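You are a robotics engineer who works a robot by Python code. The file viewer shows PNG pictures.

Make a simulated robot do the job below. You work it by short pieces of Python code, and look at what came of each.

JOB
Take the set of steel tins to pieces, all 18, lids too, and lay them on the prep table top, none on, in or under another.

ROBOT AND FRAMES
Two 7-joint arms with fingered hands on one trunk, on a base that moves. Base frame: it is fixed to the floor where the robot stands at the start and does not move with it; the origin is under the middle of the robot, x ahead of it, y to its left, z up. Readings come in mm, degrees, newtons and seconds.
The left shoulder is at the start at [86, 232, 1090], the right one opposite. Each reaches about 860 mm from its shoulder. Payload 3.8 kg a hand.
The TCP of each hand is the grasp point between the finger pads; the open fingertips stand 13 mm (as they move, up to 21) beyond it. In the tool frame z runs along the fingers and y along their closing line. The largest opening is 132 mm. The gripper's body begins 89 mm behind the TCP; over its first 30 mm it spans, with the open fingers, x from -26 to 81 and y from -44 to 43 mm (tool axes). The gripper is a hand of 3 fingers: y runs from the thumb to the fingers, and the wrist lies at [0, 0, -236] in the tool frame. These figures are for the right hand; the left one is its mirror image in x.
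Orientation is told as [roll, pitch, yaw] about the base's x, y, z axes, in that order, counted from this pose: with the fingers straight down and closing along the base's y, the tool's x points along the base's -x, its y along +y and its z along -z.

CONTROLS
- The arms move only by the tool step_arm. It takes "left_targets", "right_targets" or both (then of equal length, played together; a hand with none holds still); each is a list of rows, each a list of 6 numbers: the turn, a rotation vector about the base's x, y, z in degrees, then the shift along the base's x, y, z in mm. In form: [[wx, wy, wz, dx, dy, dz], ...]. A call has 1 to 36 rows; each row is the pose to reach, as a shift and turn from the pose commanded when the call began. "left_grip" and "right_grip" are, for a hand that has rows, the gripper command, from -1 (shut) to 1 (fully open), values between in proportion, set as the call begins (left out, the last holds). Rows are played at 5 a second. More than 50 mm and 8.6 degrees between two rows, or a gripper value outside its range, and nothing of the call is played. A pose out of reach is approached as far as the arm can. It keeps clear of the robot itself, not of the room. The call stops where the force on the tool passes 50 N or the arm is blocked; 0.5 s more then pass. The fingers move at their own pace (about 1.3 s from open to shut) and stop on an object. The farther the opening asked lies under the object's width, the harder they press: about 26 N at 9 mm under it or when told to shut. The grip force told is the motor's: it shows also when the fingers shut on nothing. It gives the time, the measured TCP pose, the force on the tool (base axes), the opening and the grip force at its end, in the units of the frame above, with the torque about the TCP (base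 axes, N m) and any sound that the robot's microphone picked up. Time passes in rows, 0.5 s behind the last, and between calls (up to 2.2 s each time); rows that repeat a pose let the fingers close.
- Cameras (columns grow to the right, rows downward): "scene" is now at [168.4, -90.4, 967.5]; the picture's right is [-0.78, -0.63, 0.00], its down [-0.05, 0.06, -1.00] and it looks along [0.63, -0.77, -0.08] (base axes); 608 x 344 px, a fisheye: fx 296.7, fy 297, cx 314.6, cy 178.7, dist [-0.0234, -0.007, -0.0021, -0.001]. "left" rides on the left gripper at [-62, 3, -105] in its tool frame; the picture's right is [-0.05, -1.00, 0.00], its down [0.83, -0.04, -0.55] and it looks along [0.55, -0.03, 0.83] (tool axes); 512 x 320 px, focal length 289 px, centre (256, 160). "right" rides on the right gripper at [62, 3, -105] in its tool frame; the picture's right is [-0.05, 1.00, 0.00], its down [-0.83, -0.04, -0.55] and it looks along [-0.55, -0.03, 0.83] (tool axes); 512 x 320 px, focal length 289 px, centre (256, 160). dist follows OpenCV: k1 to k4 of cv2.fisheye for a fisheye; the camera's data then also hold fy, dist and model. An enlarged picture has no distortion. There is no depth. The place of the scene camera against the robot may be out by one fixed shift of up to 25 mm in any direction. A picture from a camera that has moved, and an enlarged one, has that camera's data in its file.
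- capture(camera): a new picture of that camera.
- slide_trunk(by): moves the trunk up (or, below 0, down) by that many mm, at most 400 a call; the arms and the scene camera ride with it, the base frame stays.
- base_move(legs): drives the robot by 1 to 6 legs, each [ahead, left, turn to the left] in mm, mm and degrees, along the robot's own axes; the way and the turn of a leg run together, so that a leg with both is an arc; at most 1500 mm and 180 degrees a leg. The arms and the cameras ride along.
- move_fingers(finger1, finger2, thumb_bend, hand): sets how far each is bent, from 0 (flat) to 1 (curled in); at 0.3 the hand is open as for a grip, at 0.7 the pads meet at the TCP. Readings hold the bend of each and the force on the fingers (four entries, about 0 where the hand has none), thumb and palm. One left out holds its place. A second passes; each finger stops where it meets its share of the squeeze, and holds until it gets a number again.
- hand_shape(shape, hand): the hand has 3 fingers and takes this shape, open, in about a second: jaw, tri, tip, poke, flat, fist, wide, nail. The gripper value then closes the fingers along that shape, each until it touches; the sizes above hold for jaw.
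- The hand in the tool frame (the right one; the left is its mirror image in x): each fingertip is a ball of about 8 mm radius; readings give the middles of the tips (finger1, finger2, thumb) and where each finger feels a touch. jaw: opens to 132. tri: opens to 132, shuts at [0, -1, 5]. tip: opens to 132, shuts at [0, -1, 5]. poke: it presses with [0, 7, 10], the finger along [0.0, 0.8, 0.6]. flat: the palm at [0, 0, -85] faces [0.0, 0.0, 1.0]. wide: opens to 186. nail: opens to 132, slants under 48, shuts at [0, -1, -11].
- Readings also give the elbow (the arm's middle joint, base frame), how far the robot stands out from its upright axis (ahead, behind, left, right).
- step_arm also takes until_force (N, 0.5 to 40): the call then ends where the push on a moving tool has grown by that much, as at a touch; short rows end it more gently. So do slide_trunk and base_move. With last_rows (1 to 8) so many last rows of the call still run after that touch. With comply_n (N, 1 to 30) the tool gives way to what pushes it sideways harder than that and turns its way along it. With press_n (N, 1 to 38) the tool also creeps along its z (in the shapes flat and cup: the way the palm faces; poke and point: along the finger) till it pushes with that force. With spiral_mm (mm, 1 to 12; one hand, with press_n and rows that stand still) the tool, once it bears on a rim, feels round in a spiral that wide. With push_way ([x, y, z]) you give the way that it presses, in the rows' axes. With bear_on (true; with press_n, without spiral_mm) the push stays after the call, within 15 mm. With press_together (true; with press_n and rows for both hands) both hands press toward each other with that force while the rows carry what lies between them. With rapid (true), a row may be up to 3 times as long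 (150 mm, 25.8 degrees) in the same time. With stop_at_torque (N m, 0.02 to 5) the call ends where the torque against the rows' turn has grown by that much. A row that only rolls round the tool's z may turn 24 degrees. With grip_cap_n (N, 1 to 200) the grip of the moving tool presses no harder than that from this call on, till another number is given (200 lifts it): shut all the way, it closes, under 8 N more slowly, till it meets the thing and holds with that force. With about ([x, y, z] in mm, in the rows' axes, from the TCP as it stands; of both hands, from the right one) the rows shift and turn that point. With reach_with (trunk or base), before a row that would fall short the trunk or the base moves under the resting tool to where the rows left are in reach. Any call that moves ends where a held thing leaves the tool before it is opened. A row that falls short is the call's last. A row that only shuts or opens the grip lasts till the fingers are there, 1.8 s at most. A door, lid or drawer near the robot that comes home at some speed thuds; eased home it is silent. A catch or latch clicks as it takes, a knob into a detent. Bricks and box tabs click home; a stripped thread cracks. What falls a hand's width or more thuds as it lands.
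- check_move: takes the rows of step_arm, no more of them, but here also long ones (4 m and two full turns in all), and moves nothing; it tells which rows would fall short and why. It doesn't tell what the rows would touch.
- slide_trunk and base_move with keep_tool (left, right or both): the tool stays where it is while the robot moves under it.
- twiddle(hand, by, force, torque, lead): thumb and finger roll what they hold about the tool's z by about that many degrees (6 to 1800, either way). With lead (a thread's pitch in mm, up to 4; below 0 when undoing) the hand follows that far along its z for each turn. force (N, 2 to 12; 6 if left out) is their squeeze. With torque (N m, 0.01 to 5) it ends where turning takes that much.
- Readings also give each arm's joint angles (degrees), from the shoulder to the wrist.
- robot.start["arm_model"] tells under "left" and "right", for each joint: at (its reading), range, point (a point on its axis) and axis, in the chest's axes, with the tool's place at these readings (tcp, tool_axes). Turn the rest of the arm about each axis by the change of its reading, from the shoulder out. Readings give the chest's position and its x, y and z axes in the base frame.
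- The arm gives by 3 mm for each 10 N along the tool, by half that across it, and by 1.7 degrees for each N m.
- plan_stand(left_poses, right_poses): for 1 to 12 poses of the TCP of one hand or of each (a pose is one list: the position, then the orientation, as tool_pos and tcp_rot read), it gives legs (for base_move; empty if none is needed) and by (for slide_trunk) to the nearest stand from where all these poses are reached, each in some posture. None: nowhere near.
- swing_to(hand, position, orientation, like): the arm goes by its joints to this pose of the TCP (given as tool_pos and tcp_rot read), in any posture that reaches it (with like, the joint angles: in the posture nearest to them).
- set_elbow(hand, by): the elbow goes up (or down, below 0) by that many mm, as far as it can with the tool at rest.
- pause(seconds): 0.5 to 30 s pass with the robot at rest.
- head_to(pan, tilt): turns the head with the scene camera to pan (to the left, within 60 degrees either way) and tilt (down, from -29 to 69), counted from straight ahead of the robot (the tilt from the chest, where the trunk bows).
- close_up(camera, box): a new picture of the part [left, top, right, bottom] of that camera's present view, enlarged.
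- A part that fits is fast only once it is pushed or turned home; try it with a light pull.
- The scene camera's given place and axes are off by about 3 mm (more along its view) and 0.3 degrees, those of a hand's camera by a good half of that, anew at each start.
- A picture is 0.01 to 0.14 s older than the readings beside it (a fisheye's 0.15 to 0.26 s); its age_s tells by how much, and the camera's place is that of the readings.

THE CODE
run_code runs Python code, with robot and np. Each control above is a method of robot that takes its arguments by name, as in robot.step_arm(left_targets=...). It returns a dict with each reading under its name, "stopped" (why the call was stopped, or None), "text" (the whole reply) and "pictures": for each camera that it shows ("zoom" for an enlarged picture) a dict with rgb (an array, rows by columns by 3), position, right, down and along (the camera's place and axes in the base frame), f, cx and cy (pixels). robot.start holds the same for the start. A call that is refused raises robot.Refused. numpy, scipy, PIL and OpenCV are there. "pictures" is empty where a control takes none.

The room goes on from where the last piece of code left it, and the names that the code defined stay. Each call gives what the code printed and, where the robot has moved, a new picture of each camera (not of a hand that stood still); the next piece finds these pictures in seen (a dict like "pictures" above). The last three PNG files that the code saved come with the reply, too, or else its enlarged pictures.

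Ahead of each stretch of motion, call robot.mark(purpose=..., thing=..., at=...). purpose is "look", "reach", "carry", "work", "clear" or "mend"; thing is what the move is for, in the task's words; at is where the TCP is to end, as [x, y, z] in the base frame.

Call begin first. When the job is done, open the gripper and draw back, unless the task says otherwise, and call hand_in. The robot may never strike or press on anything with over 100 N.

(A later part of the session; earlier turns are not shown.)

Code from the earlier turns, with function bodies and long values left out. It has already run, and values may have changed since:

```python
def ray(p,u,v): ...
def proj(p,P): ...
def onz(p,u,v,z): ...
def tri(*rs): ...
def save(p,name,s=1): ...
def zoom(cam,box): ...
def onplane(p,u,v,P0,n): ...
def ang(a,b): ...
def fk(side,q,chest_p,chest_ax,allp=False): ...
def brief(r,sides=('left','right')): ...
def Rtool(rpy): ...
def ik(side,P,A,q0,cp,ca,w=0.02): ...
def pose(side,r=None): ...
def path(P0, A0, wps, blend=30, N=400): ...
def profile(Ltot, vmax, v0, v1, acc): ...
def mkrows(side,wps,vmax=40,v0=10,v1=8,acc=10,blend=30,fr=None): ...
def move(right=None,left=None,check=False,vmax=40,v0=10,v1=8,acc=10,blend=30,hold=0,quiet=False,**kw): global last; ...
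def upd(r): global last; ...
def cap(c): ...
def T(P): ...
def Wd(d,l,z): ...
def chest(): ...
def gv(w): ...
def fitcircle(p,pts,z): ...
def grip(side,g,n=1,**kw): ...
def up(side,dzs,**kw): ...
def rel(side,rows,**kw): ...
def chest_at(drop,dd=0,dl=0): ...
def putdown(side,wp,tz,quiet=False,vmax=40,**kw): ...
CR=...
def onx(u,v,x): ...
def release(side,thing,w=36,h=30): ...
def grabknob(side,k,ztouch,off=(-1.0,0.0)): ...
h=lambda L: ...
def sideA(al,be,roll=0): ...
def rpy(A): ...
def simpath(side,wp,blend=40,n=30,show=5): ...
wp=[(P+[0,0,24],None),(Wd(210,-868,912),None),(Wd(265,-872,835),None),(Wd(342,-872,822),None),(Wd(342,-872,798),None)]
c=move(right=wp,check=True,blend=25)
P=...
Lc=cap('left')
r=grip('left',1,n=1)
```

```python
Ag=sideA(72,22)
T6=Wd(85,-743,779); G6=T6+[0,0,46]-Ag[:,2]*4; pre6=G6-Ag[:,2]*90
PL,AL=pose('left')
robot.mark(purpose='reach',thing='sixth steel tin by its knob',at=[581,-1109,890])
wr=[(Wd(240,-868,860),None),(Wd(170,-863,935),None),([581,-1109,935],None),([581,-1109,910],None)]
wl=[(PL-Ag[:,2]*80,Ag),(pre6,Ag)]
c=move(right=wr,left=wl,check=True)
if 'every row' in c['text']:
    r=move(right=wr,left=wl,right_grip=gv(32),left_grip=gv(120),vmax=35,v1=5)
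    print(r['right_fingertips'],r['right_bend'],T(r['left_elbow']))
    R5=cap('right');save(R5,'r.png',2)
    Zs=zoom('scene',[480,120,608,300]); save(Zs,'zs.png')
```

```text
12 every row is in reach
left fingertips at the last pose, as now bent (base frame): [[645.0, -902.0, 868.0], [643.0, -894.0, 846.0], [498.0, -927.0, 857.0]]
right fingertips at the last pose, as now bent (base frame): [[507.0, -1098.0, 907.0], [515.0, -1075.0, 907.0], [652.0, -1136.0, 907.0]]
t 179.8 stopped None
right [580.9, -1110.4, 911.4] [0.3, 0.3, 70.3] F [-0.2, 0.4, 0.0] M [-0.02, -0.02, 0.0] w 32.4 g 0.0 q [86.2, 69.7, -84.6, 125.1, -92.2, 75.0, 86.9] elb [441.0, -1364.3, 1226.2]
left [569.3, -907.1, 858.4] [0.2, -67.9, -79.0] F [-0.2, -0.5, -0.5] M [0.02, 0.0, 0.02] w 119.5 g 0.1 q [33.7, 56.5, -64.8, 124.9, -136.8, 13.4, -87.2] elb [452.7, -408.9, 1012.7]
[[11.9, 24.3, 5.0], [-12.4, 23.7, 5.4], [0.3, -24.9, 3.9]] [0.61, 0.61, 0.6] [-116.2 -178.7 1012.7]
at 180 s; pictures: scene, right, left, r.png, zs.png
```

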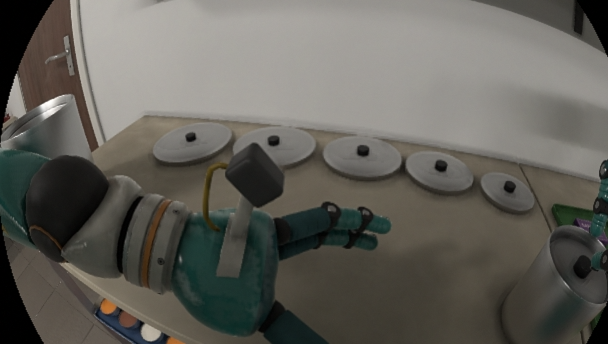

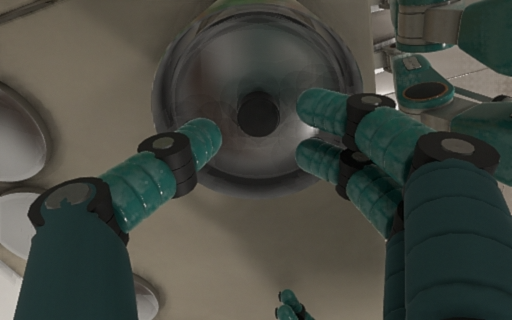

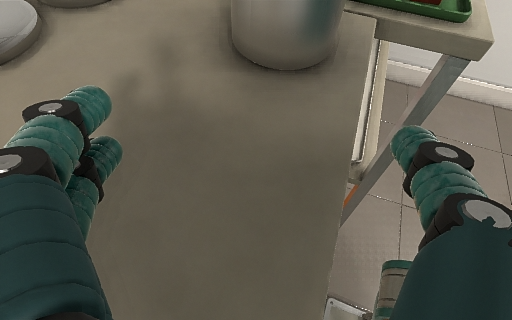

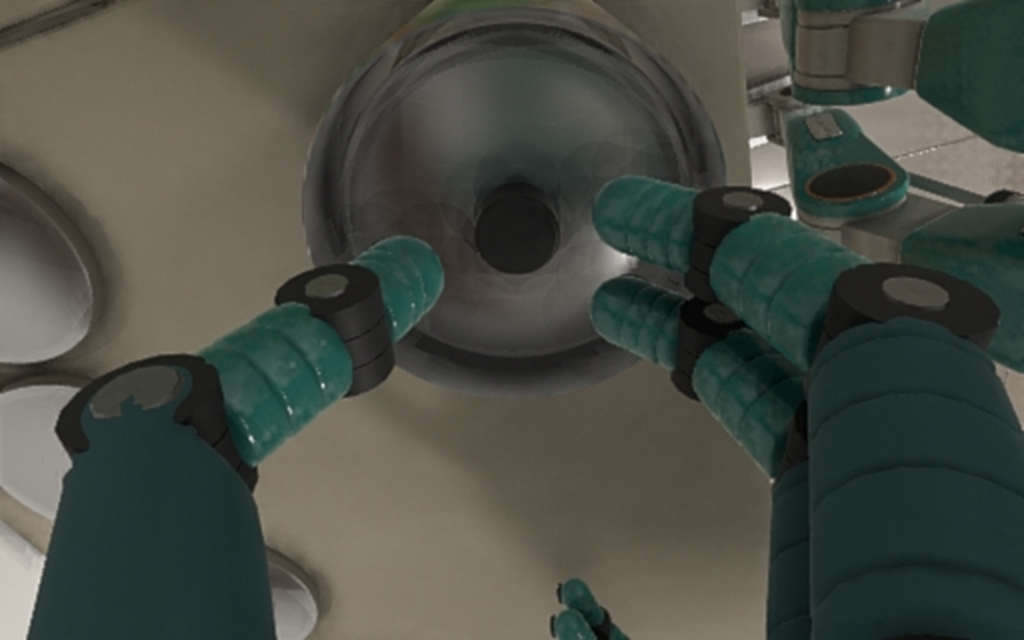

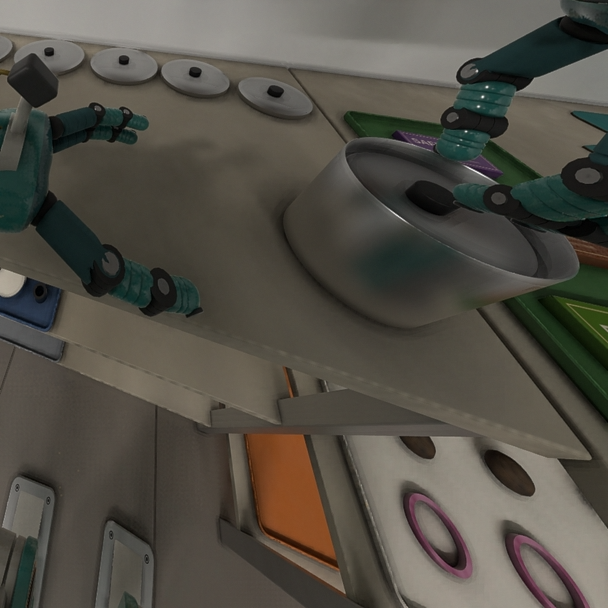

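```python
for z in (887,889,891): print('rim5',z,fitcircle(R5,h([(305,200),(520,395),(725,170),(340,95),(690,90),(420,375)]),z))
for z in (873,875,877): print('lid6',z,fitcircle(R5,h([(352,200),(520,357),(520,48),(670,140),(390,100)]),z),onz(R5,258.5,117,z+11.5))
k=onz(R5,258.5,117,886.5)
r=grabknob('right',k,889.5,off=(-1.0,-1.0))
```

```text
rim5 887 (array([  582.1, -1111.3]), np.float64(50.55652446239558), array([ 0.1, -0.2,  0.2, -0.2, -0.1,  0.2]))
rim5 889 (array([  581.8, -1112.2]), np.float64(49.7727023777216), array([ 0.1, -0.2,  0.2, -0.2, -0.1,  0.2]))
rim5 891 (array([  581.4, -1113.1]), np.float64(48.98888029305271), array([ 0.1, -0.2,  0.2, -0.2, -0.1,  0.2]))
lid6 873 (array([  582.9, -1108.4]), np.float64(43.954068737741466), array([-0.2,  0. , -0.3,  0.1,  0.4])) [  581.9 -1111.3   884.5]
lid6 875 (array([  582.6, -1109.2]), np.float64(43.33932651763236), array([-0.2,  0. , -0.3,  0.1,  0.4])) [  581.5 -1112.2   886.5]
lid6 877 (array([  582.3, -1110.1]), np.float64(42.72458429753794), array([-0.2,  0. , -0.3,  0.1,  0.4])) [  581.2 -1113.    888.5]
tg [  582.8 -1111.6   886.5]
t 181.9 stopped stopped in row 8 (right hand): the force on the tool changed by as much as was asked; the commanded pose now lies on the row's line, as far along as the tool got
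right [582.1, -1112.3, 887.5] [0.3, 0.2, 70.3] F [-1.0, 0.2, -0.6] M [-0.01, 0.0, -0.01] w 32.6 g 0.2 q [83.5, 68.3, -85.7, 123.7, -95.5, 73.3, 86.9] elb [450.5, -1361.8, 1215.4]
[[11.9, 24.3, 5.0], [-12.4, 23.7, 5.4], [0.3, -24.9, 3.9]] [None, [-12.7, 23.5, 14.2], None]
at 182 s; pictures: scene, right
```

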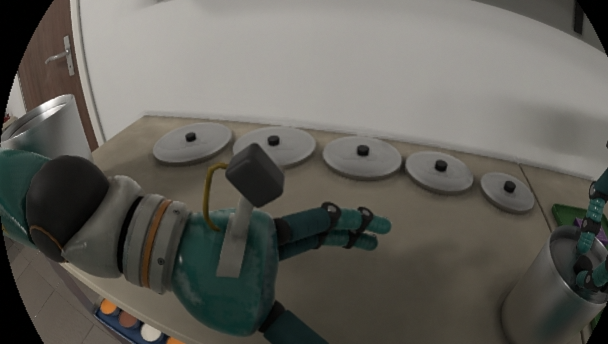

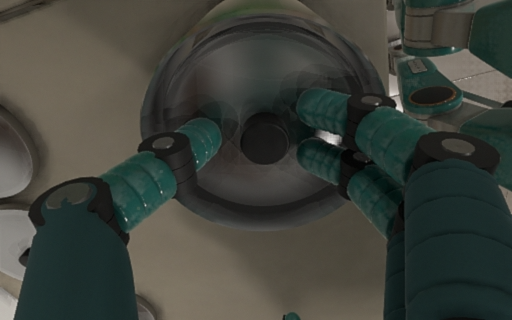

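```python
r=rel('right',[[0.6,2.0,0]]*7,right_grip=-1,press_n=3)
robot.mark(purpose='carry',thing='sixth steel tin with the smaller ones inside',at=[float(x) for x in T6+[0,0,108]])
r=up('right',[1.5,3,5,7,9,11,11,11])
Zc=zoom('right',[170,70,362,190]); save(Zc,'zc.png')
```

```text
t 183.7 stopped None
right [584.0, -1109.9, 887.4] [0.2, 0.2, 70.3] F [1.0, -0.9, 1.3] M [-0.01, -0.02, -0.03] w 14.5 g 25.9 q [83.5, 67.9, -85.7, 123.5, -95.6, 73.3, 87.1] elb [449.5, -1360.3, 1213.0]
[[12.1, 11.6, 3.9], [-11.6, 15.6, 5.2], [-0.1, -13.7, 2.8]] [10.5, 14.7, 0.1, 0.1, 24.1, 0.0] [[6.7, 9.6, 4.2], [-9.1, 12.8, 4.0], [-1.1, -7.1, 4.1]]
t 185.4 stopped None
right [583.0, -1110.4, 898.1] [0.2, 0.3, 70.3] F [-0.9, 0.3, -3.5] M [0.01, -0.02, 0.0] w 13.9 g 25.9 q [84.4, 68.6, -84.9, 124.2, -94.1, 74.3, 87.0] elb [447.6, -1360.8, 1216.4]
[[11.7, 13.0, 4.3], [-12.3, 17.3, 4.9], [0.4, -11.6, 2.9]] [11.9, 14.6, 0.0, 0.1, 22.6, 0.0] [[6.9, 10.2, 4.0], [-7.1, 12.5, 4.7], [-1.1, -6.3, 4.3]]
at 186 s; pictures: scene, right, zc.png
```

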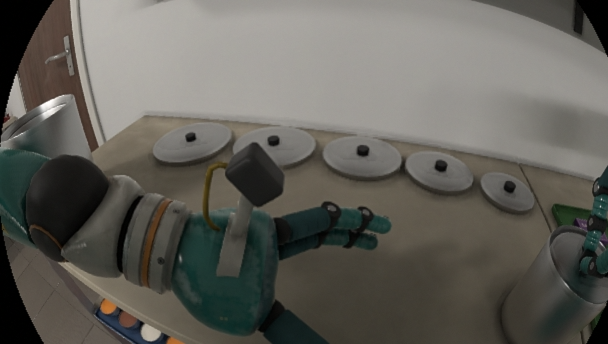

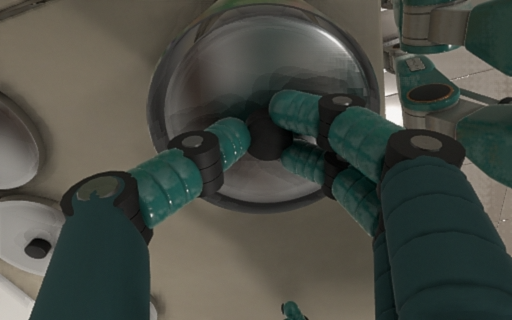

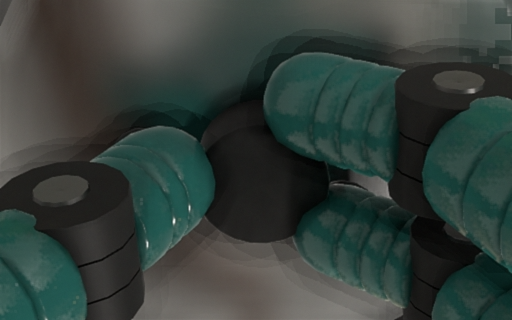

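```python
P,A=pose('right')
r=move(right=[(P+[0,0,108],None)],vmax=18,v0=5,v1=5,acc=4)
print(r['right_fingertips'],r['right_finger forces'],r.get('right_touch'))
Zc=zoom('right',[170,70,362,190]); save(Zc,'zc.png')
Zs=zoom('scene',[480,120,608,300]); save(Zs,'zs.png')
```

```text
t 188.1 stopped None
right [584.1, -1110.1, 1004.5] [0.2, 0.2, 70.3] F [-0.1, 0.6, -4.1] M [0.0, 0.0, 0.03] w 13.8 g 26.0 q [94.1, 73.5, -76.5, 124.9, -79.1, 84.1, 84.4] elb [431.6, -1364.6, 1269.2]
[[11.5, 12.3, 4.6], [-12.3, 17.3, 4.9], [0.5, -13.2, 3.4]] [11.5, 14.3, 0.0, 0.1, 21.8, 0.0] [[7.4, 10.0, 3.3], [-8.2, 13.0, 3.9], [-1.3, -6.7, 4.6]]
at 188 s; pictures: scene, right, zc.png, zs.png
```

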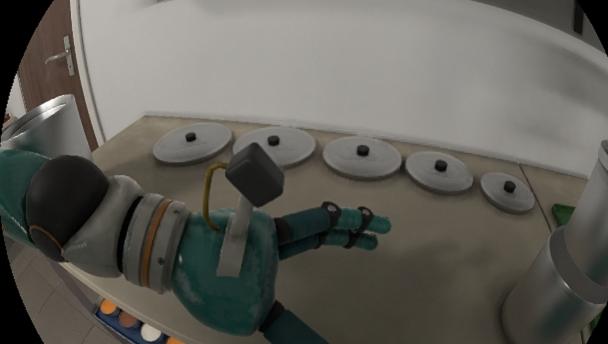

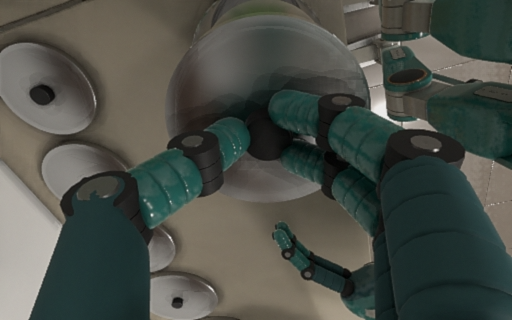

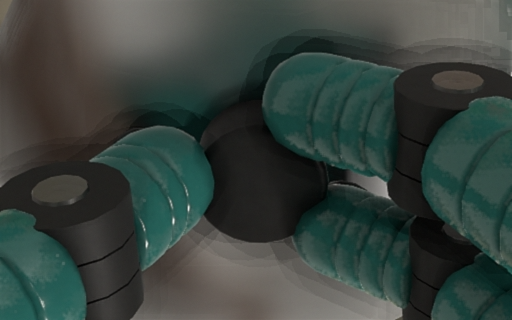

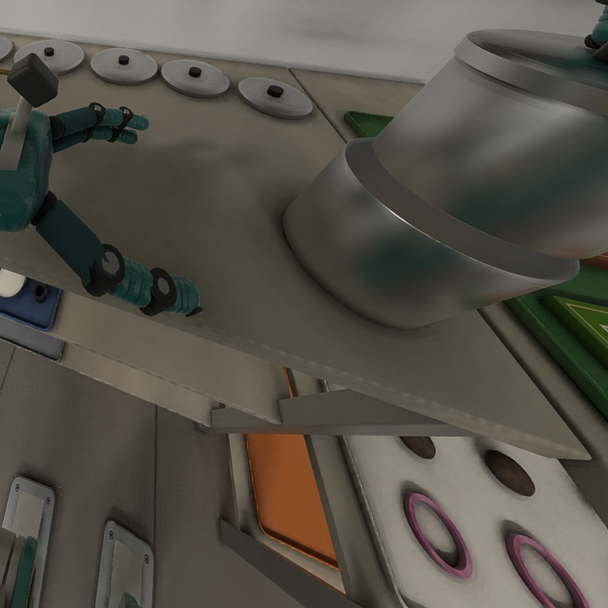

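```python
P,A=pose('right')
wp=[([T6[0],T6[1],P[2]+2],None),([T6[0],T6[1],894],None)]
r=move(right=wp,vmax=22,v0=5,v1=4,acc=5,blend=14)
P,A=pose('right')
r=move(right=[(P+[0,0,-18],None)],vmax=3,v0=3,v1=3,until_force=4.5); print(T(r['right_tool_pos']))
P,A=pose('right'); C6=P+A[:,1]*2; C6[2]=0
Lc=cap('left'); save(Lc,'l.png',2)
```

```text
t 191.4 stopped None
right [587.1, -993.0, 896.3] [0.4, 0.1, 70.4] F [-1.1, 0.0, -3.2] M [-0.02, -0.04, 0.02] w 13.8 g 26.1 q [90.0, 48.6, -85.8, 118.8, -94.2, 76.1, 102.3] elb [524.4, -1274.9, 1206.4]
t 193.4 stopped stopped in row 6 (right hand): the force on the tool changed by as much as was asked; the commanded pose now lies on the row's line, as far along as the tool got
right [585.5, -993.6, 883.8] [0.4, 0.0, 70.4] F [0.0, -0.1, -2.1] M [-0.02, -0.07, -0.02] w 13.8 g 26.2 q [88.8, 47.8, -86.5, 118.4, -95.9, 75.5, 102.6] elb [523.6, -1274.2, 1197.9]
[  83.9 -743.9  883.8]
at 193 s; pictures: scene, right, l.png
```

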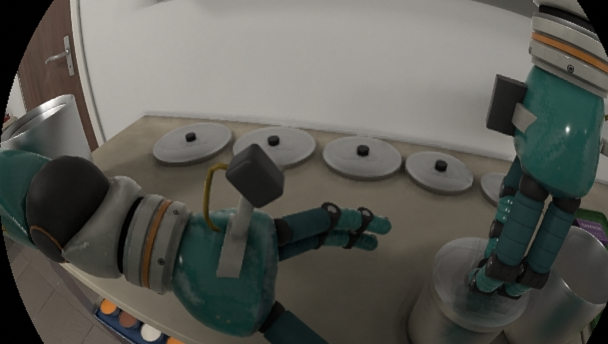

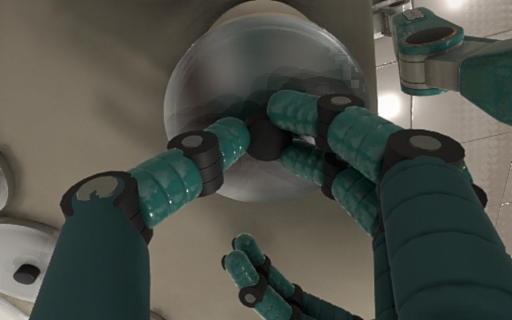

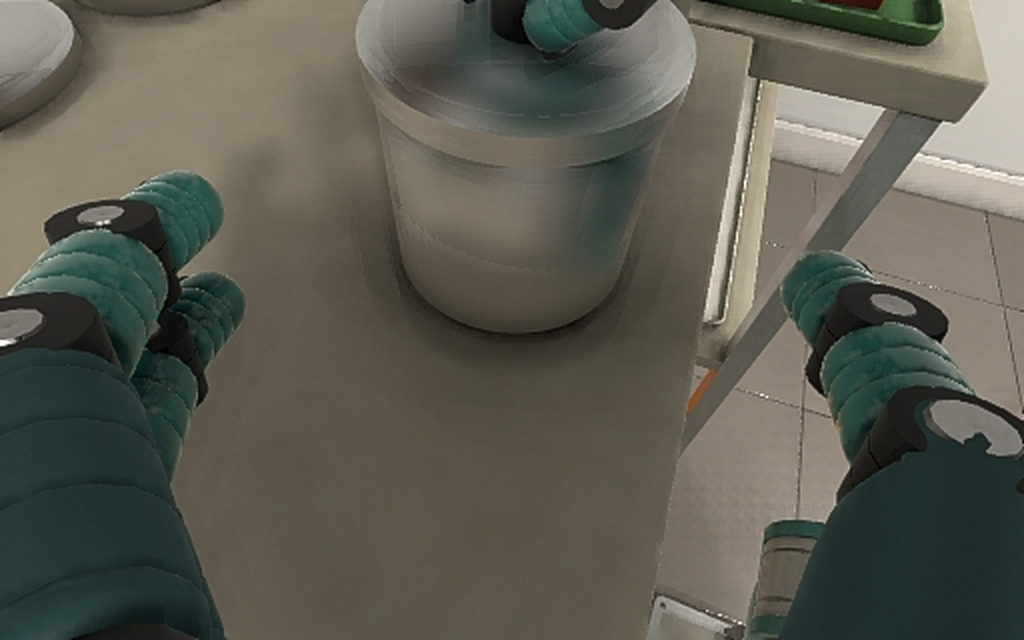

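```python
print('lid',fitcircle(Lc,h([(357,45),(540,138),(696,55),(420,110),(640,117)]),867),C6)
G=C6+[0,0,822]-Ag[:,2]*4
robot.mark(purpose='reach',thing='sixth steel tin (left hand to hold it)',at=[float(x) for x in G])
c=move(left=[(G,Ag)],check=True)
if 'every row' in c['text']:
    r=move(left=[(G,Ag)],vmax=25,v1=5,acc=8,left_grip=gv(112))
    r=grip('left',-1,n=2,grip_cap_n=18); brief(r,('right',))
    P,A=pose('right')
    robot.mark(purpose='work',thing='lid of the sixth steel tin',at=[float(x) for x in P+[0,0,15]])
    for i in range(5):
        r=up('right',[1.5,3,3]); print('   left F',r['left_contact_force'],r['left_tool_pos'])
        if 'heard' in r['text'] or r['stopped']: break
```

```text
lid (array([ 583.3, -989.4]), np.float64(46.61578213418674), array([ 0. ,  0.4,  0.1, -0.2, -0.3])) [ 583.6 -992.9    0. ]
6 every row is in reach
left fingertips at the last pose, as now bent (base frame): [[652.0, -985.0, 833.0], [650.0, -976.0, 811.0], [517.0, -1007.0, 823.0]]
t 195.0 stopped None
left [582.8, -990.5, 823.5] [0.2, -67.9, -79.1] F [0.2, -0.4, -1.2] M [0.01, -0.02, 0.0] w 111.1 g 0.1 q [35.0, 38.9, -64.9, 112.1, -141.0, 18.5, -88.4] elb [465.2, -487.4, 955.3]
t 197.1 stopped None
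left [582.9, -990.3, 823.6] [0.2, -67.9, -79.0] F [1.4, 0.8, 0.8] M [0.0, 0.02, -0.08] w 82.8 g 18.2 q [35.1, 38.9, -65.0, 112.1, -140.9, 18.5, -88.4] elb [465.9, -488.5, 952.8]
[[-11.9, 49.8, 4.2], [12.6, 50.0, 4.9], [0.0, -50.7, 3.5]] [7.5, 7.6, 0.1, 0.1, 14.2, 0.1] [[-11.0, 43.5, 3.3], [11.6, 44.1, 4.5], [0.0, -42.7, 3.9]]
t 197.1 stopped None
right [585.5, -993.7, 883.9] [0.4, -0.2, 70.4] F [-0.9, 0.3, -1.6] M [-0.03, -0.06, -0.01] w 13.4 g 26.0 q [88.8, 47.8, -86.5, 118.4, -95.9, 75.5, 102.6] elb [523.6, -1274.2, 1197.9]
t 197.9 stopped None
right [586.1, -992.7, 884.9] [0.3, -0.1, 70.4] F [-0.2, 0.1, -6.0] M [-0.03, -0.06, 0.01] w 13.5 g 26.0 q [88.9, 48.0, -86.4, 118.7, -95.8, 75.6, 102.7] elb [527.7, -1275.4, 1195.6]
[[11.5, 12.3, 4.6], [-12.0, 15.9, 5.3], [0.5, -13.2, 3.4]] [12.2, 14.6, 0.0, 0.1, 21.2, 0.0] [[7.6, 9.1, 6.0], [-8.5, 13.2, 4.2], [-1.4, -7.3, 5.3]]
   left F [-0.1, -0.3, 1.6] [583.2, -991.3, 826.4]
t 198.6 stopped None
right [586.2, -993.7, 886.8] [0.4, 0.0, 70.5] F [-0.9, 0.5, -6.7] M [-0.06, -0.02, 0.04] w 12.9 g 25.8 q [89.0, 48.2, -86.2, 118.8, -95.5, 75.8, 102.6] elb [521.7, -1273.2, 1199.5]
[[12.1, 9.9, 3.1], [-12.0, 15.9, 5.3], [0.2, -13.5, 3.8]] [12.7, 13.1, 0.0, 0.1, 18.2, 0.0] [[7.3, 7.7, 6.7], [-7.6, 11.8, 5.7], [-1.3, -7.9, 5.7]]
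   left F [-0.3, 0.5, 4.0] [583.7, -989.7, 825.6]
t 199.3 stopped None
right [584.2, -993.1, 891.6] [0.5, -0.1, 70.4] F [-1.0, 0.1, -5.4] M [0.02, 0.08, -0.05] w 9.1 g 25.5 q [89.4, 48.3, -85.9, 118.9, -94.8, 76.0, 102.7] elb [521.7, -1274.1, 1199.8]
[[11.6, 4.6, 2.2], [-11.9, 15.1, 4.0], [0.0, -6.5, 2.2]] [9.6, 11.5, 0.0, 0.0, 20.0, 0.0] [[6.6, 2.7, 11.4], [-6.6, 12.3, 13.1], [-3.8, -8.1, 11.4]]
   left F [1.4, -0.4, 1.4] [582.8, -991.6, 824.3]
t 200.0 stopped None
right [585.4, -992.3, 894.4] [0.6, 0.0, 70.3] F [-2.0, 0.2, -7.9] M [-0.02, 0.08, -0.05] w 8.5 g 26.4 q [89.5, 48.4, -85.7, 118.9, -94.4, 76.2, 102.5] elb [524.7, -1277.3, 1205.9]
[[11.6, 4.6, 2.2], [-12.1, 13.2, 5.6], [0.0, -6.5, 2.2]] [9.4, 11.6, 0.0, 0.0, 15.4, 0.1] [[7.0, 2.4, 10.6], [-6.8, 12.5, 12.8], [-4.1, -8.3, 11.7]]
   left F [1.7, 0.5, 4.3] [584.2, -990.1, 826.7]
SOUND ['heard: pop']
t 201.1 stopped stopped in row 3 (right hand): the held thing left the tool; the commanded pose is now the measured one
right [588.4, -993.1, 900.0] [0.4, -0.2, 70.5] F [-0.1, 0.9, 2.0] M [0.0, 0.0, 0.02] w 0.4 g 10.9 q [90.1, 48.7, -85.1, 118.9, -93.8, 76.6, 102.2] elb [523.0, -1275.4, 1208.2]
[[12.0, 5.3, 4.5], [-12.7, 6.4, 5.2], [-0.3, -4.4, 3.4]] [2.5, 0.0, 0.1, 0.0, 1.7, 0.0] [[7.7, 3.3, 11.1], None, [-1.0, -2.5, 9.9]]
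   left F [1.1, -0.3, 1.2] [584.1, -989.1, 823.3]
at 201 s; pictures: scene, right, left
```

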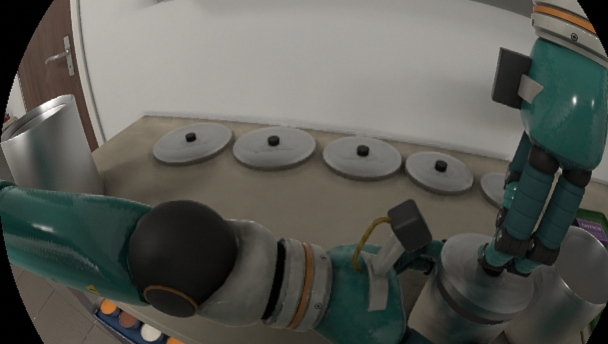

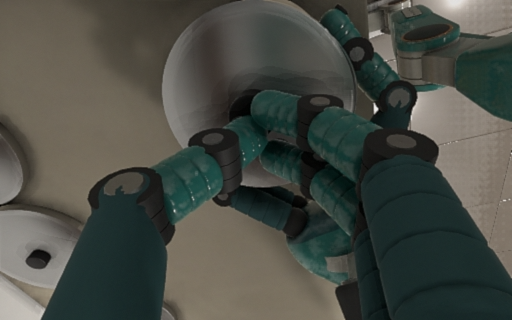

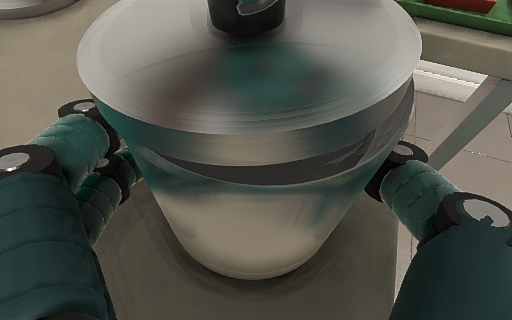

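```python
Lc=cap('left'); R5=cap('right')
Zs=zoom('scene',[400,190,560,344]); save(Zs,'zs.png')
Zc=zoom('right',[140,0,440,190]); save(Zc,'zc.png'); save(Lc,'l.png',2)
```

```text
at 201 s; pictures: zs.png, zc.png, l.png
```

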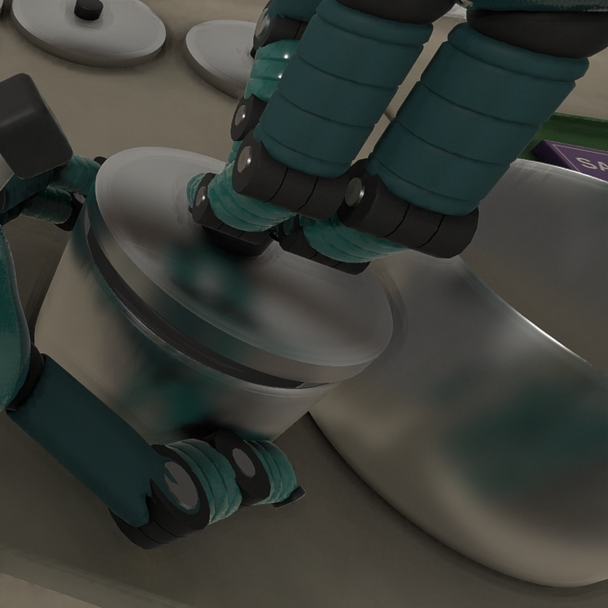

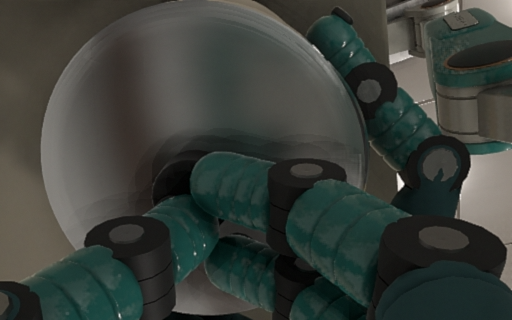

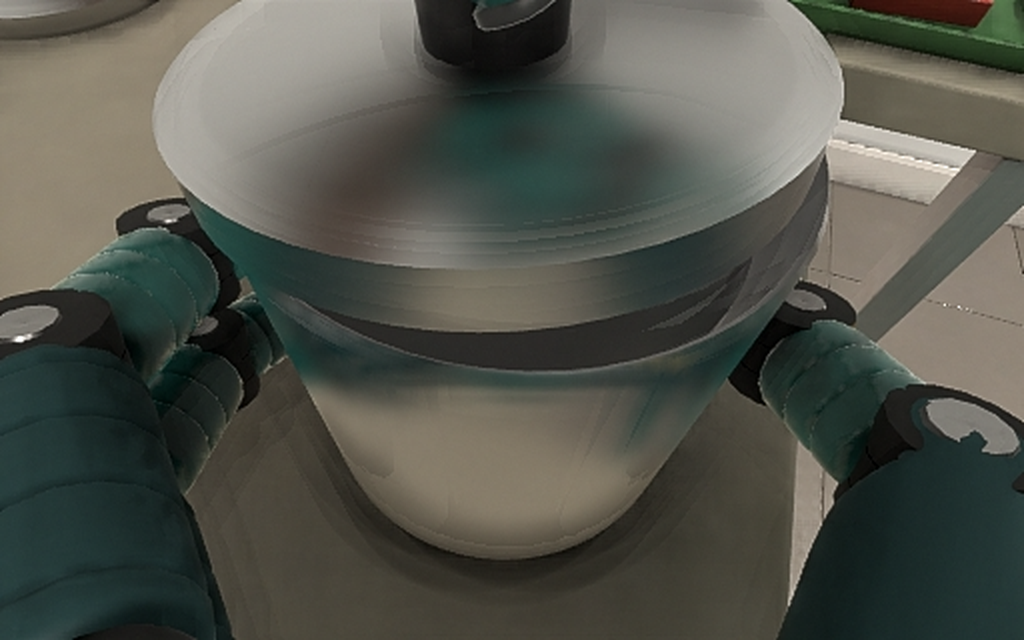

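```python
robot.mark(purpose='mend',thing='lid of the sixth steel tin',at=[588,-997,892])
r=rel('right',[[0,0,3],[0,0,4],[0,0,4]],right_grip=gv(36))
R5=cap('right'); Lc=cap('left')
Zc=zoom('right',[140,0,440,190]); save(Zc,'zc.png'); save(Lc,'l.png',2)
```

```text
t 202.1 stopped None
right [588.9, -992.7, 901.8] [0.4, -0.2, 70.5] F [-0.2, 0.2, -0.2] M [0.0, -0.01, 0.03] w 35.5 g 0.0 q [90.4, 48.8, -84.8, 119.0, -93.4, 76.8, 102.2] elb [521.1, -1276.7, 1208.3]
[[12.0, 25.8, 4.5], [-13.1, 26.4, 4.8], [-1.0, -27.2, 3.7]] [0.1, 0.0, 0.0, 0.1, 0.0, 0.0] None
at 202 s; pictures: scene, right, zc.png, l.png
```

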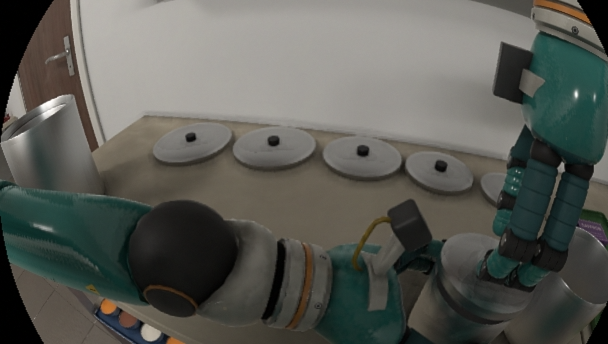

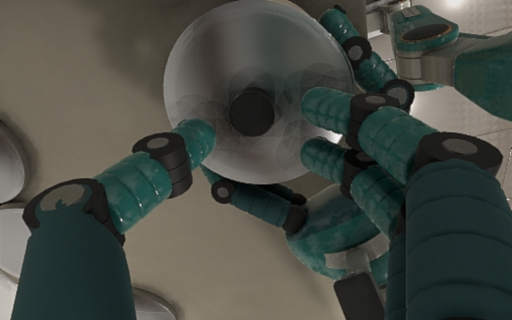

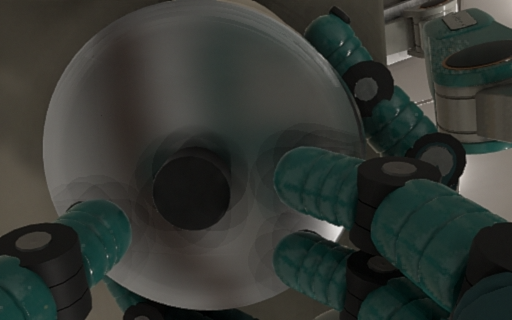

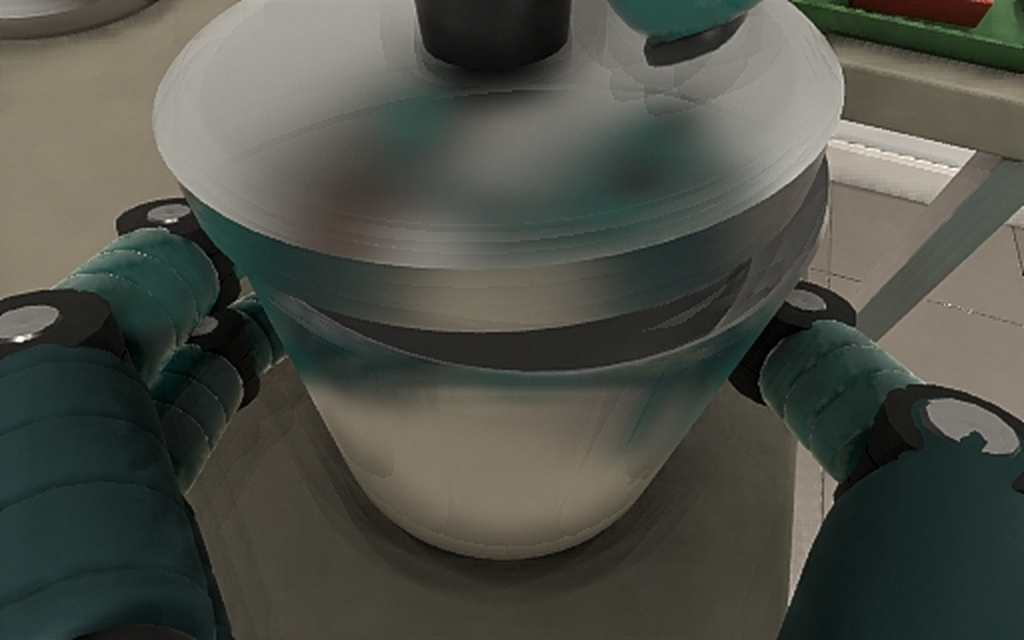

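```python
for z in (870,873,876): print('lid',z,fitcircle(Lc,h([(153,120),(470,268),(844,90),(240,2),(790,2),(300,237),(700,222)]),z))
for z in (874,877,880): print('lidR',z,fitcircle(Zc,[(43,160),(200,1),(100,32),(200,310),(330,80)],z),onz(Zc,191,193,z+11.5))
print(onz(CR,262,132,3.2),onz(CR,264,139,3.2))
k=onz(Zc,191,193,888.5)
P,A=pose('right'); tg=k-2.8*A[:,0]-1.0*A[:,1]
r=move(right=[([tg[0],tg[1],P[2]-2],None),([tg[0],tg[1],886],None)],vmax=3,v0=3,v1=2.5,acc=1,blend=2,until_force=1.5)
print(r['right_fingertips'],r.get('right_touch'))
```

```text
lid 870 (array([  589.1, -1001.9]), np.float64(47.59825439381307), array([ 4.3, -1.1,  1.6, -4.2,  1.2,  1.2, -3.6]))
lid 873 (array([ 588.1, -996.7]), np.float64(44.66009054234753), array([ 4. , -1. ,  1.5, -3.9,  1.1,  1.1, -3.4]))
lid 876 (array([ 587.1, -991.5]), np.float64(41.72192669087503), array([ 3.8, -0.9,  1.4, -3.7,  1. ,  1. , -3.2]))
lidR 874 (array([ 587.6, -993.9]), np.float64(47.11374247142413), array([-1.5,  1. ,  1. ,  0.8, -1.3])) [ 588.5 -997.   885.5]
lidR 877 (array([ 587.1, -995.1]), np.float64(46.063659058242024), array([-1.5,  1. ,  0.9,  0.8, -1.3])) [ 587.9 -998.3  888.5]
lidR 880 (array([ 586.6, -996.4]), np.float64(45.013575645058935), array([-1.5,  1. ,  0.9,  0.8, -1.2])) [ 587.3 -999.6  891.5]
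[3.6 2.4 3.2] [0.2 3.1 3.2]
t 203.9 stopped stopped in row 7 (right hand): the force on the tool changed by as much as was asked; the commanded pose now lies on the row's line, as far along as the tool got
right [589.2, -995.4, 892.7] [0.4, -0.3, 70.4] F [0.0, 0.0, 0.7] M [0.0, 0.05, 0.02] w 35.9 g 0.1 q [89.2, 48.8, -85.5, 118.6, -94.7, 76.2, 101.8] elb [522.5, -1279.3, 1201.4]
[[12.0, 25.8, 4.5], [-13.1, 26.4, 4.8], [-1.0, -27.2, 3.7]] [None, [-15.7, 26.3, 14.6], None]
at 204 s; pictures: scene, right
```

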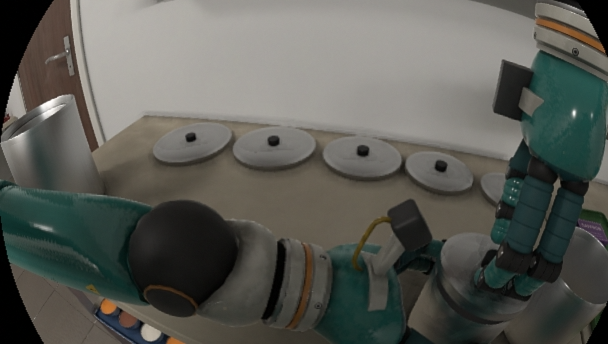

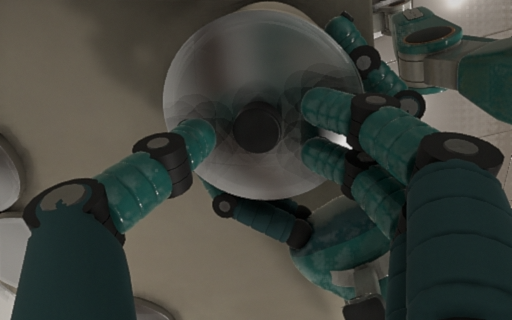

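```python
r=grip('right',-1,n=6,press_n=1.5)
robot.mark(purpose='carry',thing='lid of the sixth steel tin',at=[float(x) for x in Wd(232,-875,803)])
r=up('right',[2,5,10,15,18,18])
Lc=cap('left'); save(Lc,'l.png',2)
```

```text
t 206.3 stopped None
right [589.7, -995.1, 893.7] [0.3, -0.3, 70.5] F [-0.2, -1.2, 2.2] M [0.0, 0.0, -0.01] w 10.1 g 5.0 q [89.3, 48.8, -85.4, 118.6, -94.6, 76.3, 101.8] elb [522.5, -1279.3, 1201.4]
[[12.3, 10.9, 5.1], [-12.3, 12.4, 4.9], [0.0, -12.4, 3.9]] [2.0, 2.2, 0.0, 0.0, 3.5, 0.0] [[7.8, 8.0, 10.1], [-7.7, 8.7, 8.7], [-0.1, -7.6, 8.6]]
t 207.6 stopped stopped in row 5 (right hand): the held thing left the tool; the commanded pose is now the measured one
right [588.5, -996.3, 905.0] [0.3, -0.3, 70.5] F [0.1, -0.3, -0.8] M [-0.02, -0.03, 0.02] w 0.0 g 13.2 q [90.2, 49.4, -84.5, 119.0, -93.3, 77.0, 101.6] elb [522.0, -1281.9, 1207.8]
[[12.1, 6.2, 4.3], [-12.8, 6.9, 4.7], [0.2, -6.9, 4.0]] [0.0, 0.1, 0.0, 0.0, 0.1, 0.0] None
at 208 s; pictures: scene, right, l.png
```

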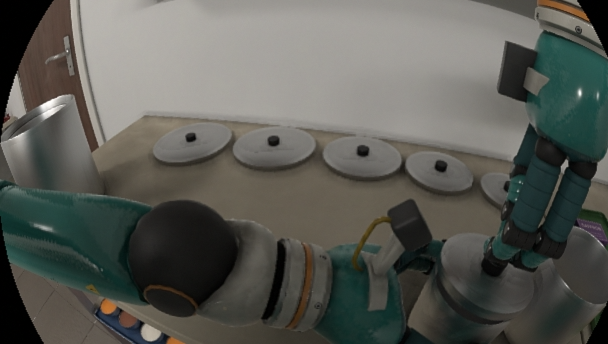

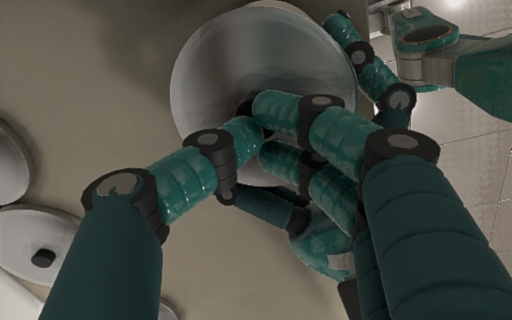

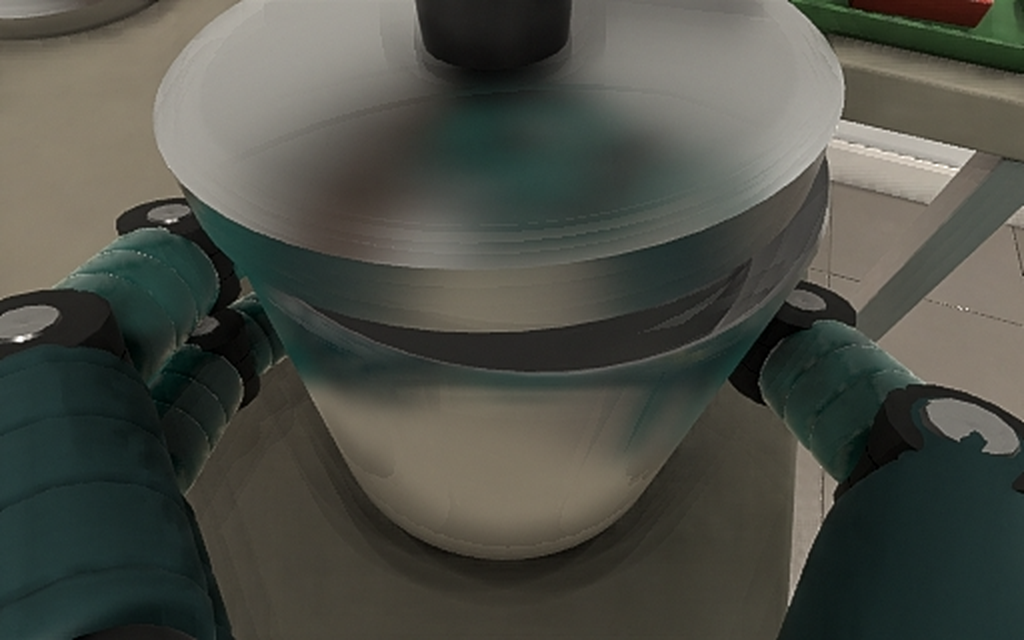

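```python
robot.mark(purpose='mend',thing='lid of the sixth steel tin',at=[589,-996,871])
r=upd(robot.hand_shape(shape='nail',hand='right'))
r=move(right=[([589,-995.5,893],None)],right_grip=gv(36),vmax=4,v0=2,v1=3,acc=1,hold=2)
R5=cap('right'); Zc=zoom('right',[140,40,380,190]); save(Zc,'zc.png')
```

```text
t 210.6 stopped None
right [590.2, -995.0, 893.7] [0.3, -0.2, 70.5] F [0.0, -0.3, 0.1] M [0.01, 0.0, -0.01] w 43.6 g 0.1 q [89.0, 48.6, -85.3, 118.4, -94.9, 76.3, 101.7] elb [523.4, -1279.1, 1200.7]
at 211 s; pictures: scene, right, zc.png
```

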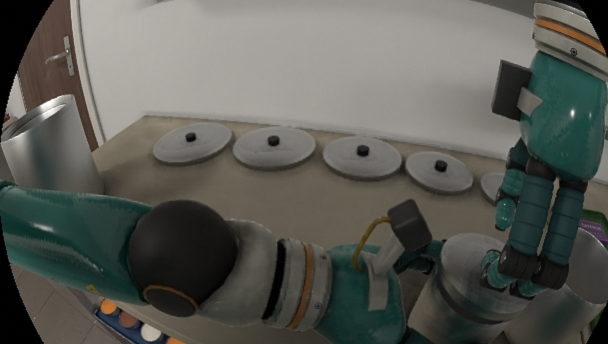

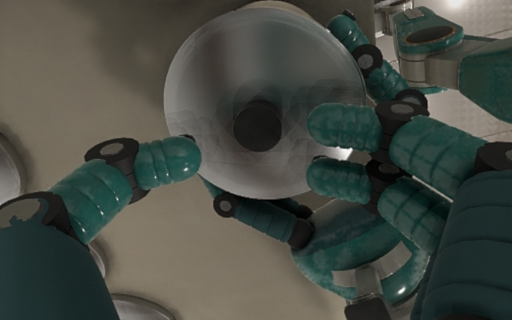

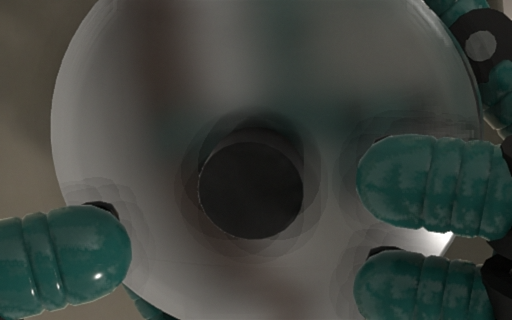

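```python
print(onz(CR,258,156,-14.5))
k=onz(Zc,250,190,885); P,A=pose('right'); tg=k-1.3*A[:,0]; print(tg)
r=move(right=[([tg[0],tg[1],884],None),([tg[0],tg[1],864],None)],vmax=3.5,v0=3,v1=2.5,acc=1,blend=2,until_force=1.5)
print(r['right_fingertips'],r.get('right_touch'))
r=grip('right',-1,n=6,press_n=1.5)
```

```text
[  3.1   0.6 -14.5]
[ 590.7 -995.8  885. ]
t 212.8 stopped stopped in row 7 (right hand): the force on the tool changed by as much as was asked; the commanded pose now lies on the row's line, as far along as the tool got
right [590.2, -995.5, 875.1] [0.4, -0.4, 70.4] F [-0.6, 0.8, 2.2] M [0.04, 0.03, 0.01] w 36.4 g 0.1 q [87.2, 47.7, -86.3, 117.3, -97.1, 75.3, 101.5] elb [522.2, -1275.7, 1187.8]
[[11.6, 25.9, -10.5], [-11.6, 25.6, -11.0], [0.1, -27.0, -12.1]] [None, [-14.3, 25.9, -2.5], None]
t 216.1 stopped None
right [589.8, -995.9, 875.2] [0.4, -0.4, 70.4] F [-0.5, 2.4, 2.0] M [0.03, 0.05, -0.04] w 12.3 g 25.5 q [87.2, 47.8, -86.3, 117.4, -97.1, 75.3, 101.6] elb [522.3, -1275.7, 1190.1]
[[11.2, 11.9, -11.1], [-11.9, 13.1, -10.5], [-0.1, -16.7, -13.6]] [10.7, 12.1, 0.1, 0.1, 18.6, 0.0] [[7.4, 7.4, -4.1], [-6.4, 7.7, -2.8], [0.3, -11.9, -8.1]]
at 216 s; pictures: scene, right
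```

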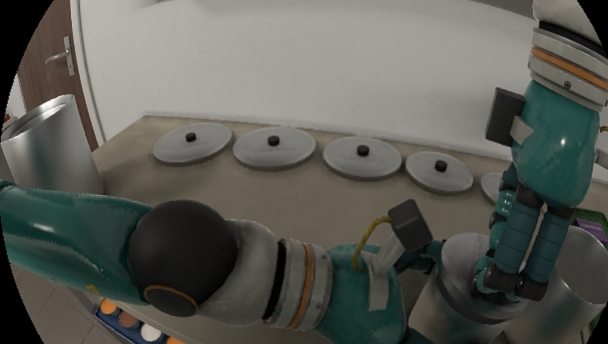

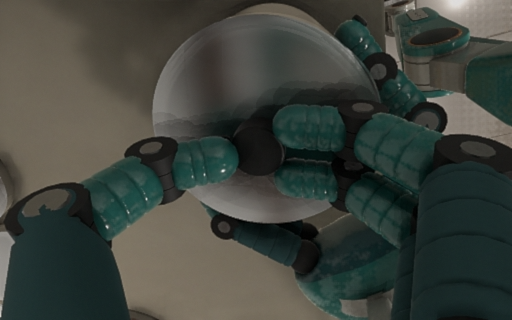

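```python
robot.mark(purpose='carry',thing='lid of the sixth steel tin',at=[float(x) for x in Wd(232,-885,788)])
r=up('right',[2,6,12,19,24])
if not r['stopped'] and r['right_gripper_width']>6 and 'heard' not in r['text']:
    wp=[(Wd(195,-765,900),None),(Wd(235,-830,845),None),(Wd(232,-885,830),None),(Wd(232,-885,801),None)]
    r=move(right=wp,vmax=28,v0=8,acc=7,v1=5,blend=30)
    P,A=pose('right')
    r=move(right=[([P[0],P[1],777],None)],vmax=4,v0=4,v1=4,until_force=2.5); print(T(r['right_tool_pos']))
Lc=cap('left'); save(Lc,'l.png',2)
```

```text
t 217.3 stopped None
right [588.9, -994.2, 896.8] [0.3, -0.2, 70.4] F [0.2, -0.3, 0.0] M [-0.01, -0.03, 0.02] w 12.3 g 18.0 q [89.2, 48.9, -84.5, 118.6, -94.4, 77.0, 101.7] elb [520.6, -1278.0, 1202.6]
[[11.2, 11.9, -11.1], [-11.9, 13.1, -10.5], [-0.1, -16.7, -13.6]] [8.5, 8.3, 0.0, 0.0, 13.7, 0.0] [[7.3, 8.0, -4.2], [-6.7, 8.2, -2.9], [-0.2, -11.6, -8.1]]
t 220.4 stopped None
right [717.8, -1153.0, 802.4] [0.2, -0.4, 70.5] F [-1.4, -0.2, -0.5] M [0.0, 0.01, 0.01] w 12.6 g 18.8 q [77.6, 53.1, -86.5, 84.3, -93.0, 67.4, 61.1] elb [492.5, -1315.6, 1151.9]
t 221.7 stopped stopped in row 4 (right hand): the force on the tool changed by as much as was asked; the commanded pose now lies on the row's line, as far along as the tool got
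right [717.5, -1151.9, 796.8] [0.1, -0.4, 70.4] F [0.4, -0.1, 0.7] M [-0.02, -0.01, 0.0] w 13.3 g 20.5 q [77.2, 52.8, -86.6, 84.2, -93.5, 66.9, 61.3] elb [493.4, -1313.2, 1150.3]
[ 233.4 -885.7  796.8]
at 222 s; pictures: scene, right, l.png
```

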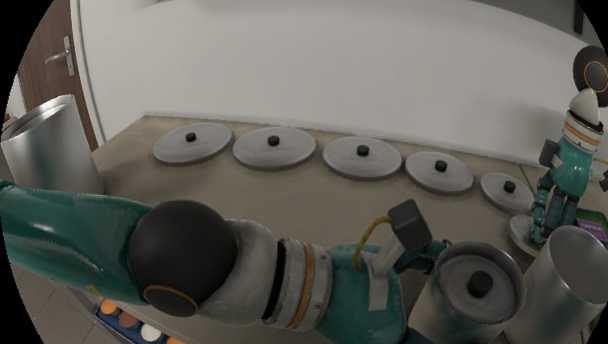

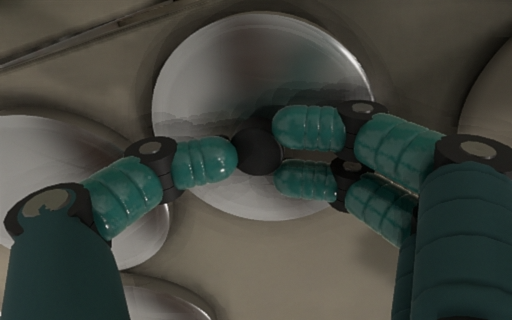

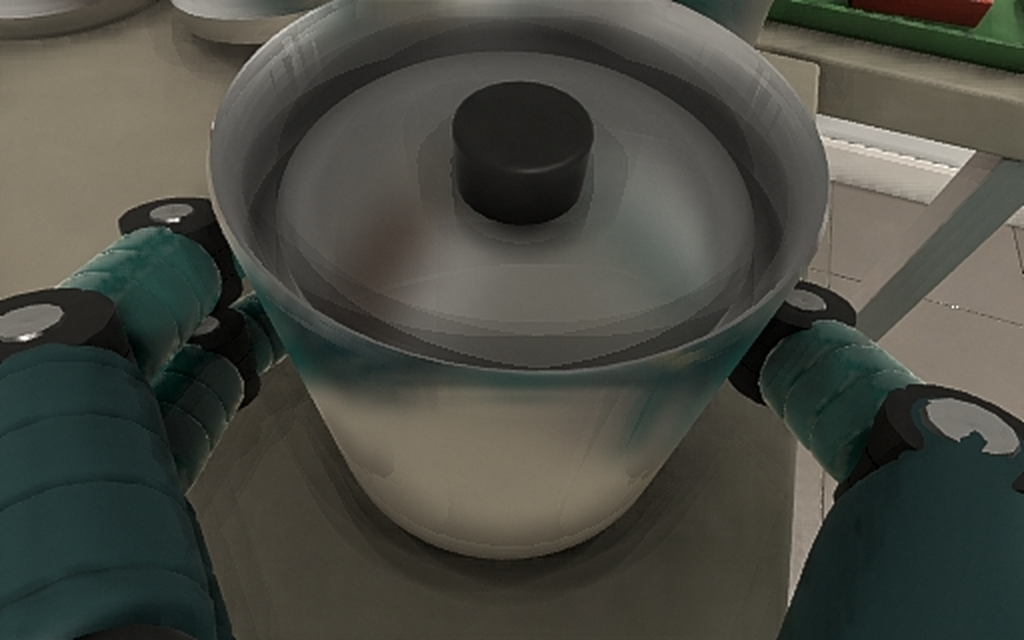

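```python
r=up('right',[-2,-3.5])
r=release('right','lid of the sixth steel tin',w=32,h=34)
for z in (862,864,866): print('rim6',z,fitcircle(Lc,h([(209,160),(540,373),(830,185),(310,315),(760,320),(340,3),(690,5)]),z))
for z in (848,850,852): print('lid7',z,fitcircle(Lc,h([(277,215),(755,225),(510,52),(350,97),(670,100),(520,350)]),z),onz(Lc,261.5,63,z+11.5))
z=862.5; print('knob r',fitcircle(Lc,h([(452,128),(594,130),(520,82),(525,171)]),z))
print('base',fitcircle(Lc,h([(380,510),(510,560),(630,505),(440,548),(580,545)]),777))
Zs=zoom('scene',[470,160,590,270]); save(Zs,'zs.png')
```

```text
t 222.5 stopped None
right [717.2, -1151.1, 794.1] [0.0, -0.4, 70.5] F [-1.1, 0.4, 3.4] M [-0.08, -0.15, 0.01] w 13.5 g 25.4 q [76.9, 52.6, -86.7, 84.0, -93.8, 66.6, 61.3] elb [494.3, -1314.8, 1151.0]
[[11.2, 11.9, -11.1], [-11.9, 13.1, -10.5], [-0.2, -17.1, -13.0]] [13.7, 12.7, 0.0, 0.0, 22.8, 0.0] [[6.5, 8.7, -3.9], [-7.4, 7.7, -4.6], [0.8, -11.2, -8.1]]
t 225.2 stopped None
right [719.4, -1152.6, 827.5] [0.1, -0.4, 70.4] F [-0.1, 0.0, 1.3] M [0.02, 0.03, 0.01] w 30.9 g 0.0 q [79.4, 54.8, -85.4, 86.5, -91.9, 69.7, 61.7] elb [488.5, -1320.8, 1164.2]
rim6 862 (array([ 584.8, -994.3]), np.float64(46.83461872698009), array([ 0.5, -0.5, -0.8,  0.4,  0.4, -0.9,  0.9]))
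rim6 864 (array([ 584.3, -991.6]), np.float64(45.1796852030541), array([ 0.5, -0.5, -0.7,  0.4,  0.3, -0.9,  0.8]))
rim6 866 (array([ 583.9, -988.9]), np.float64(43.52475167913175), array([ 0.5, -0.5, -0.7,  0.4,  0.3, -0.8,  0.8]))
lid7 848 (array([ 585.8, -995.8]), np.float64(39.457882012525594), array([ 2.2,  2.2, -0.8, -0.4, -0.5, -2.9])) [ 585.5 -994.4  859.5]
lid7 850 (array([ 585.5, -993.6]), np.float64(38.34009498666849), array([ 2.2,  2.1, -0.8, -0.4, -0.5, -2.8])) [ 585.1 -991.7  861.5]
lid7 852 (array([ 585.1, -991.4]), np.float64(37.22230796081682), array([ 2.1,  2.1, -0.8, -0.4, -0.4, -2.7])) [ 584.7 -989.1  863.5]
knob r (array([ 585., -991.]), np.float64(10.769798002873708), array([ 0.1,  0.1, -0.1, -0.1]))
base (array([ 584.8, -989.6]), np.float64(44.14037279458649), array([ 0.1, -0.1, -0.1, -0.1,  0.3]))
at 225 s; pictures: scene, right, zs.png
```

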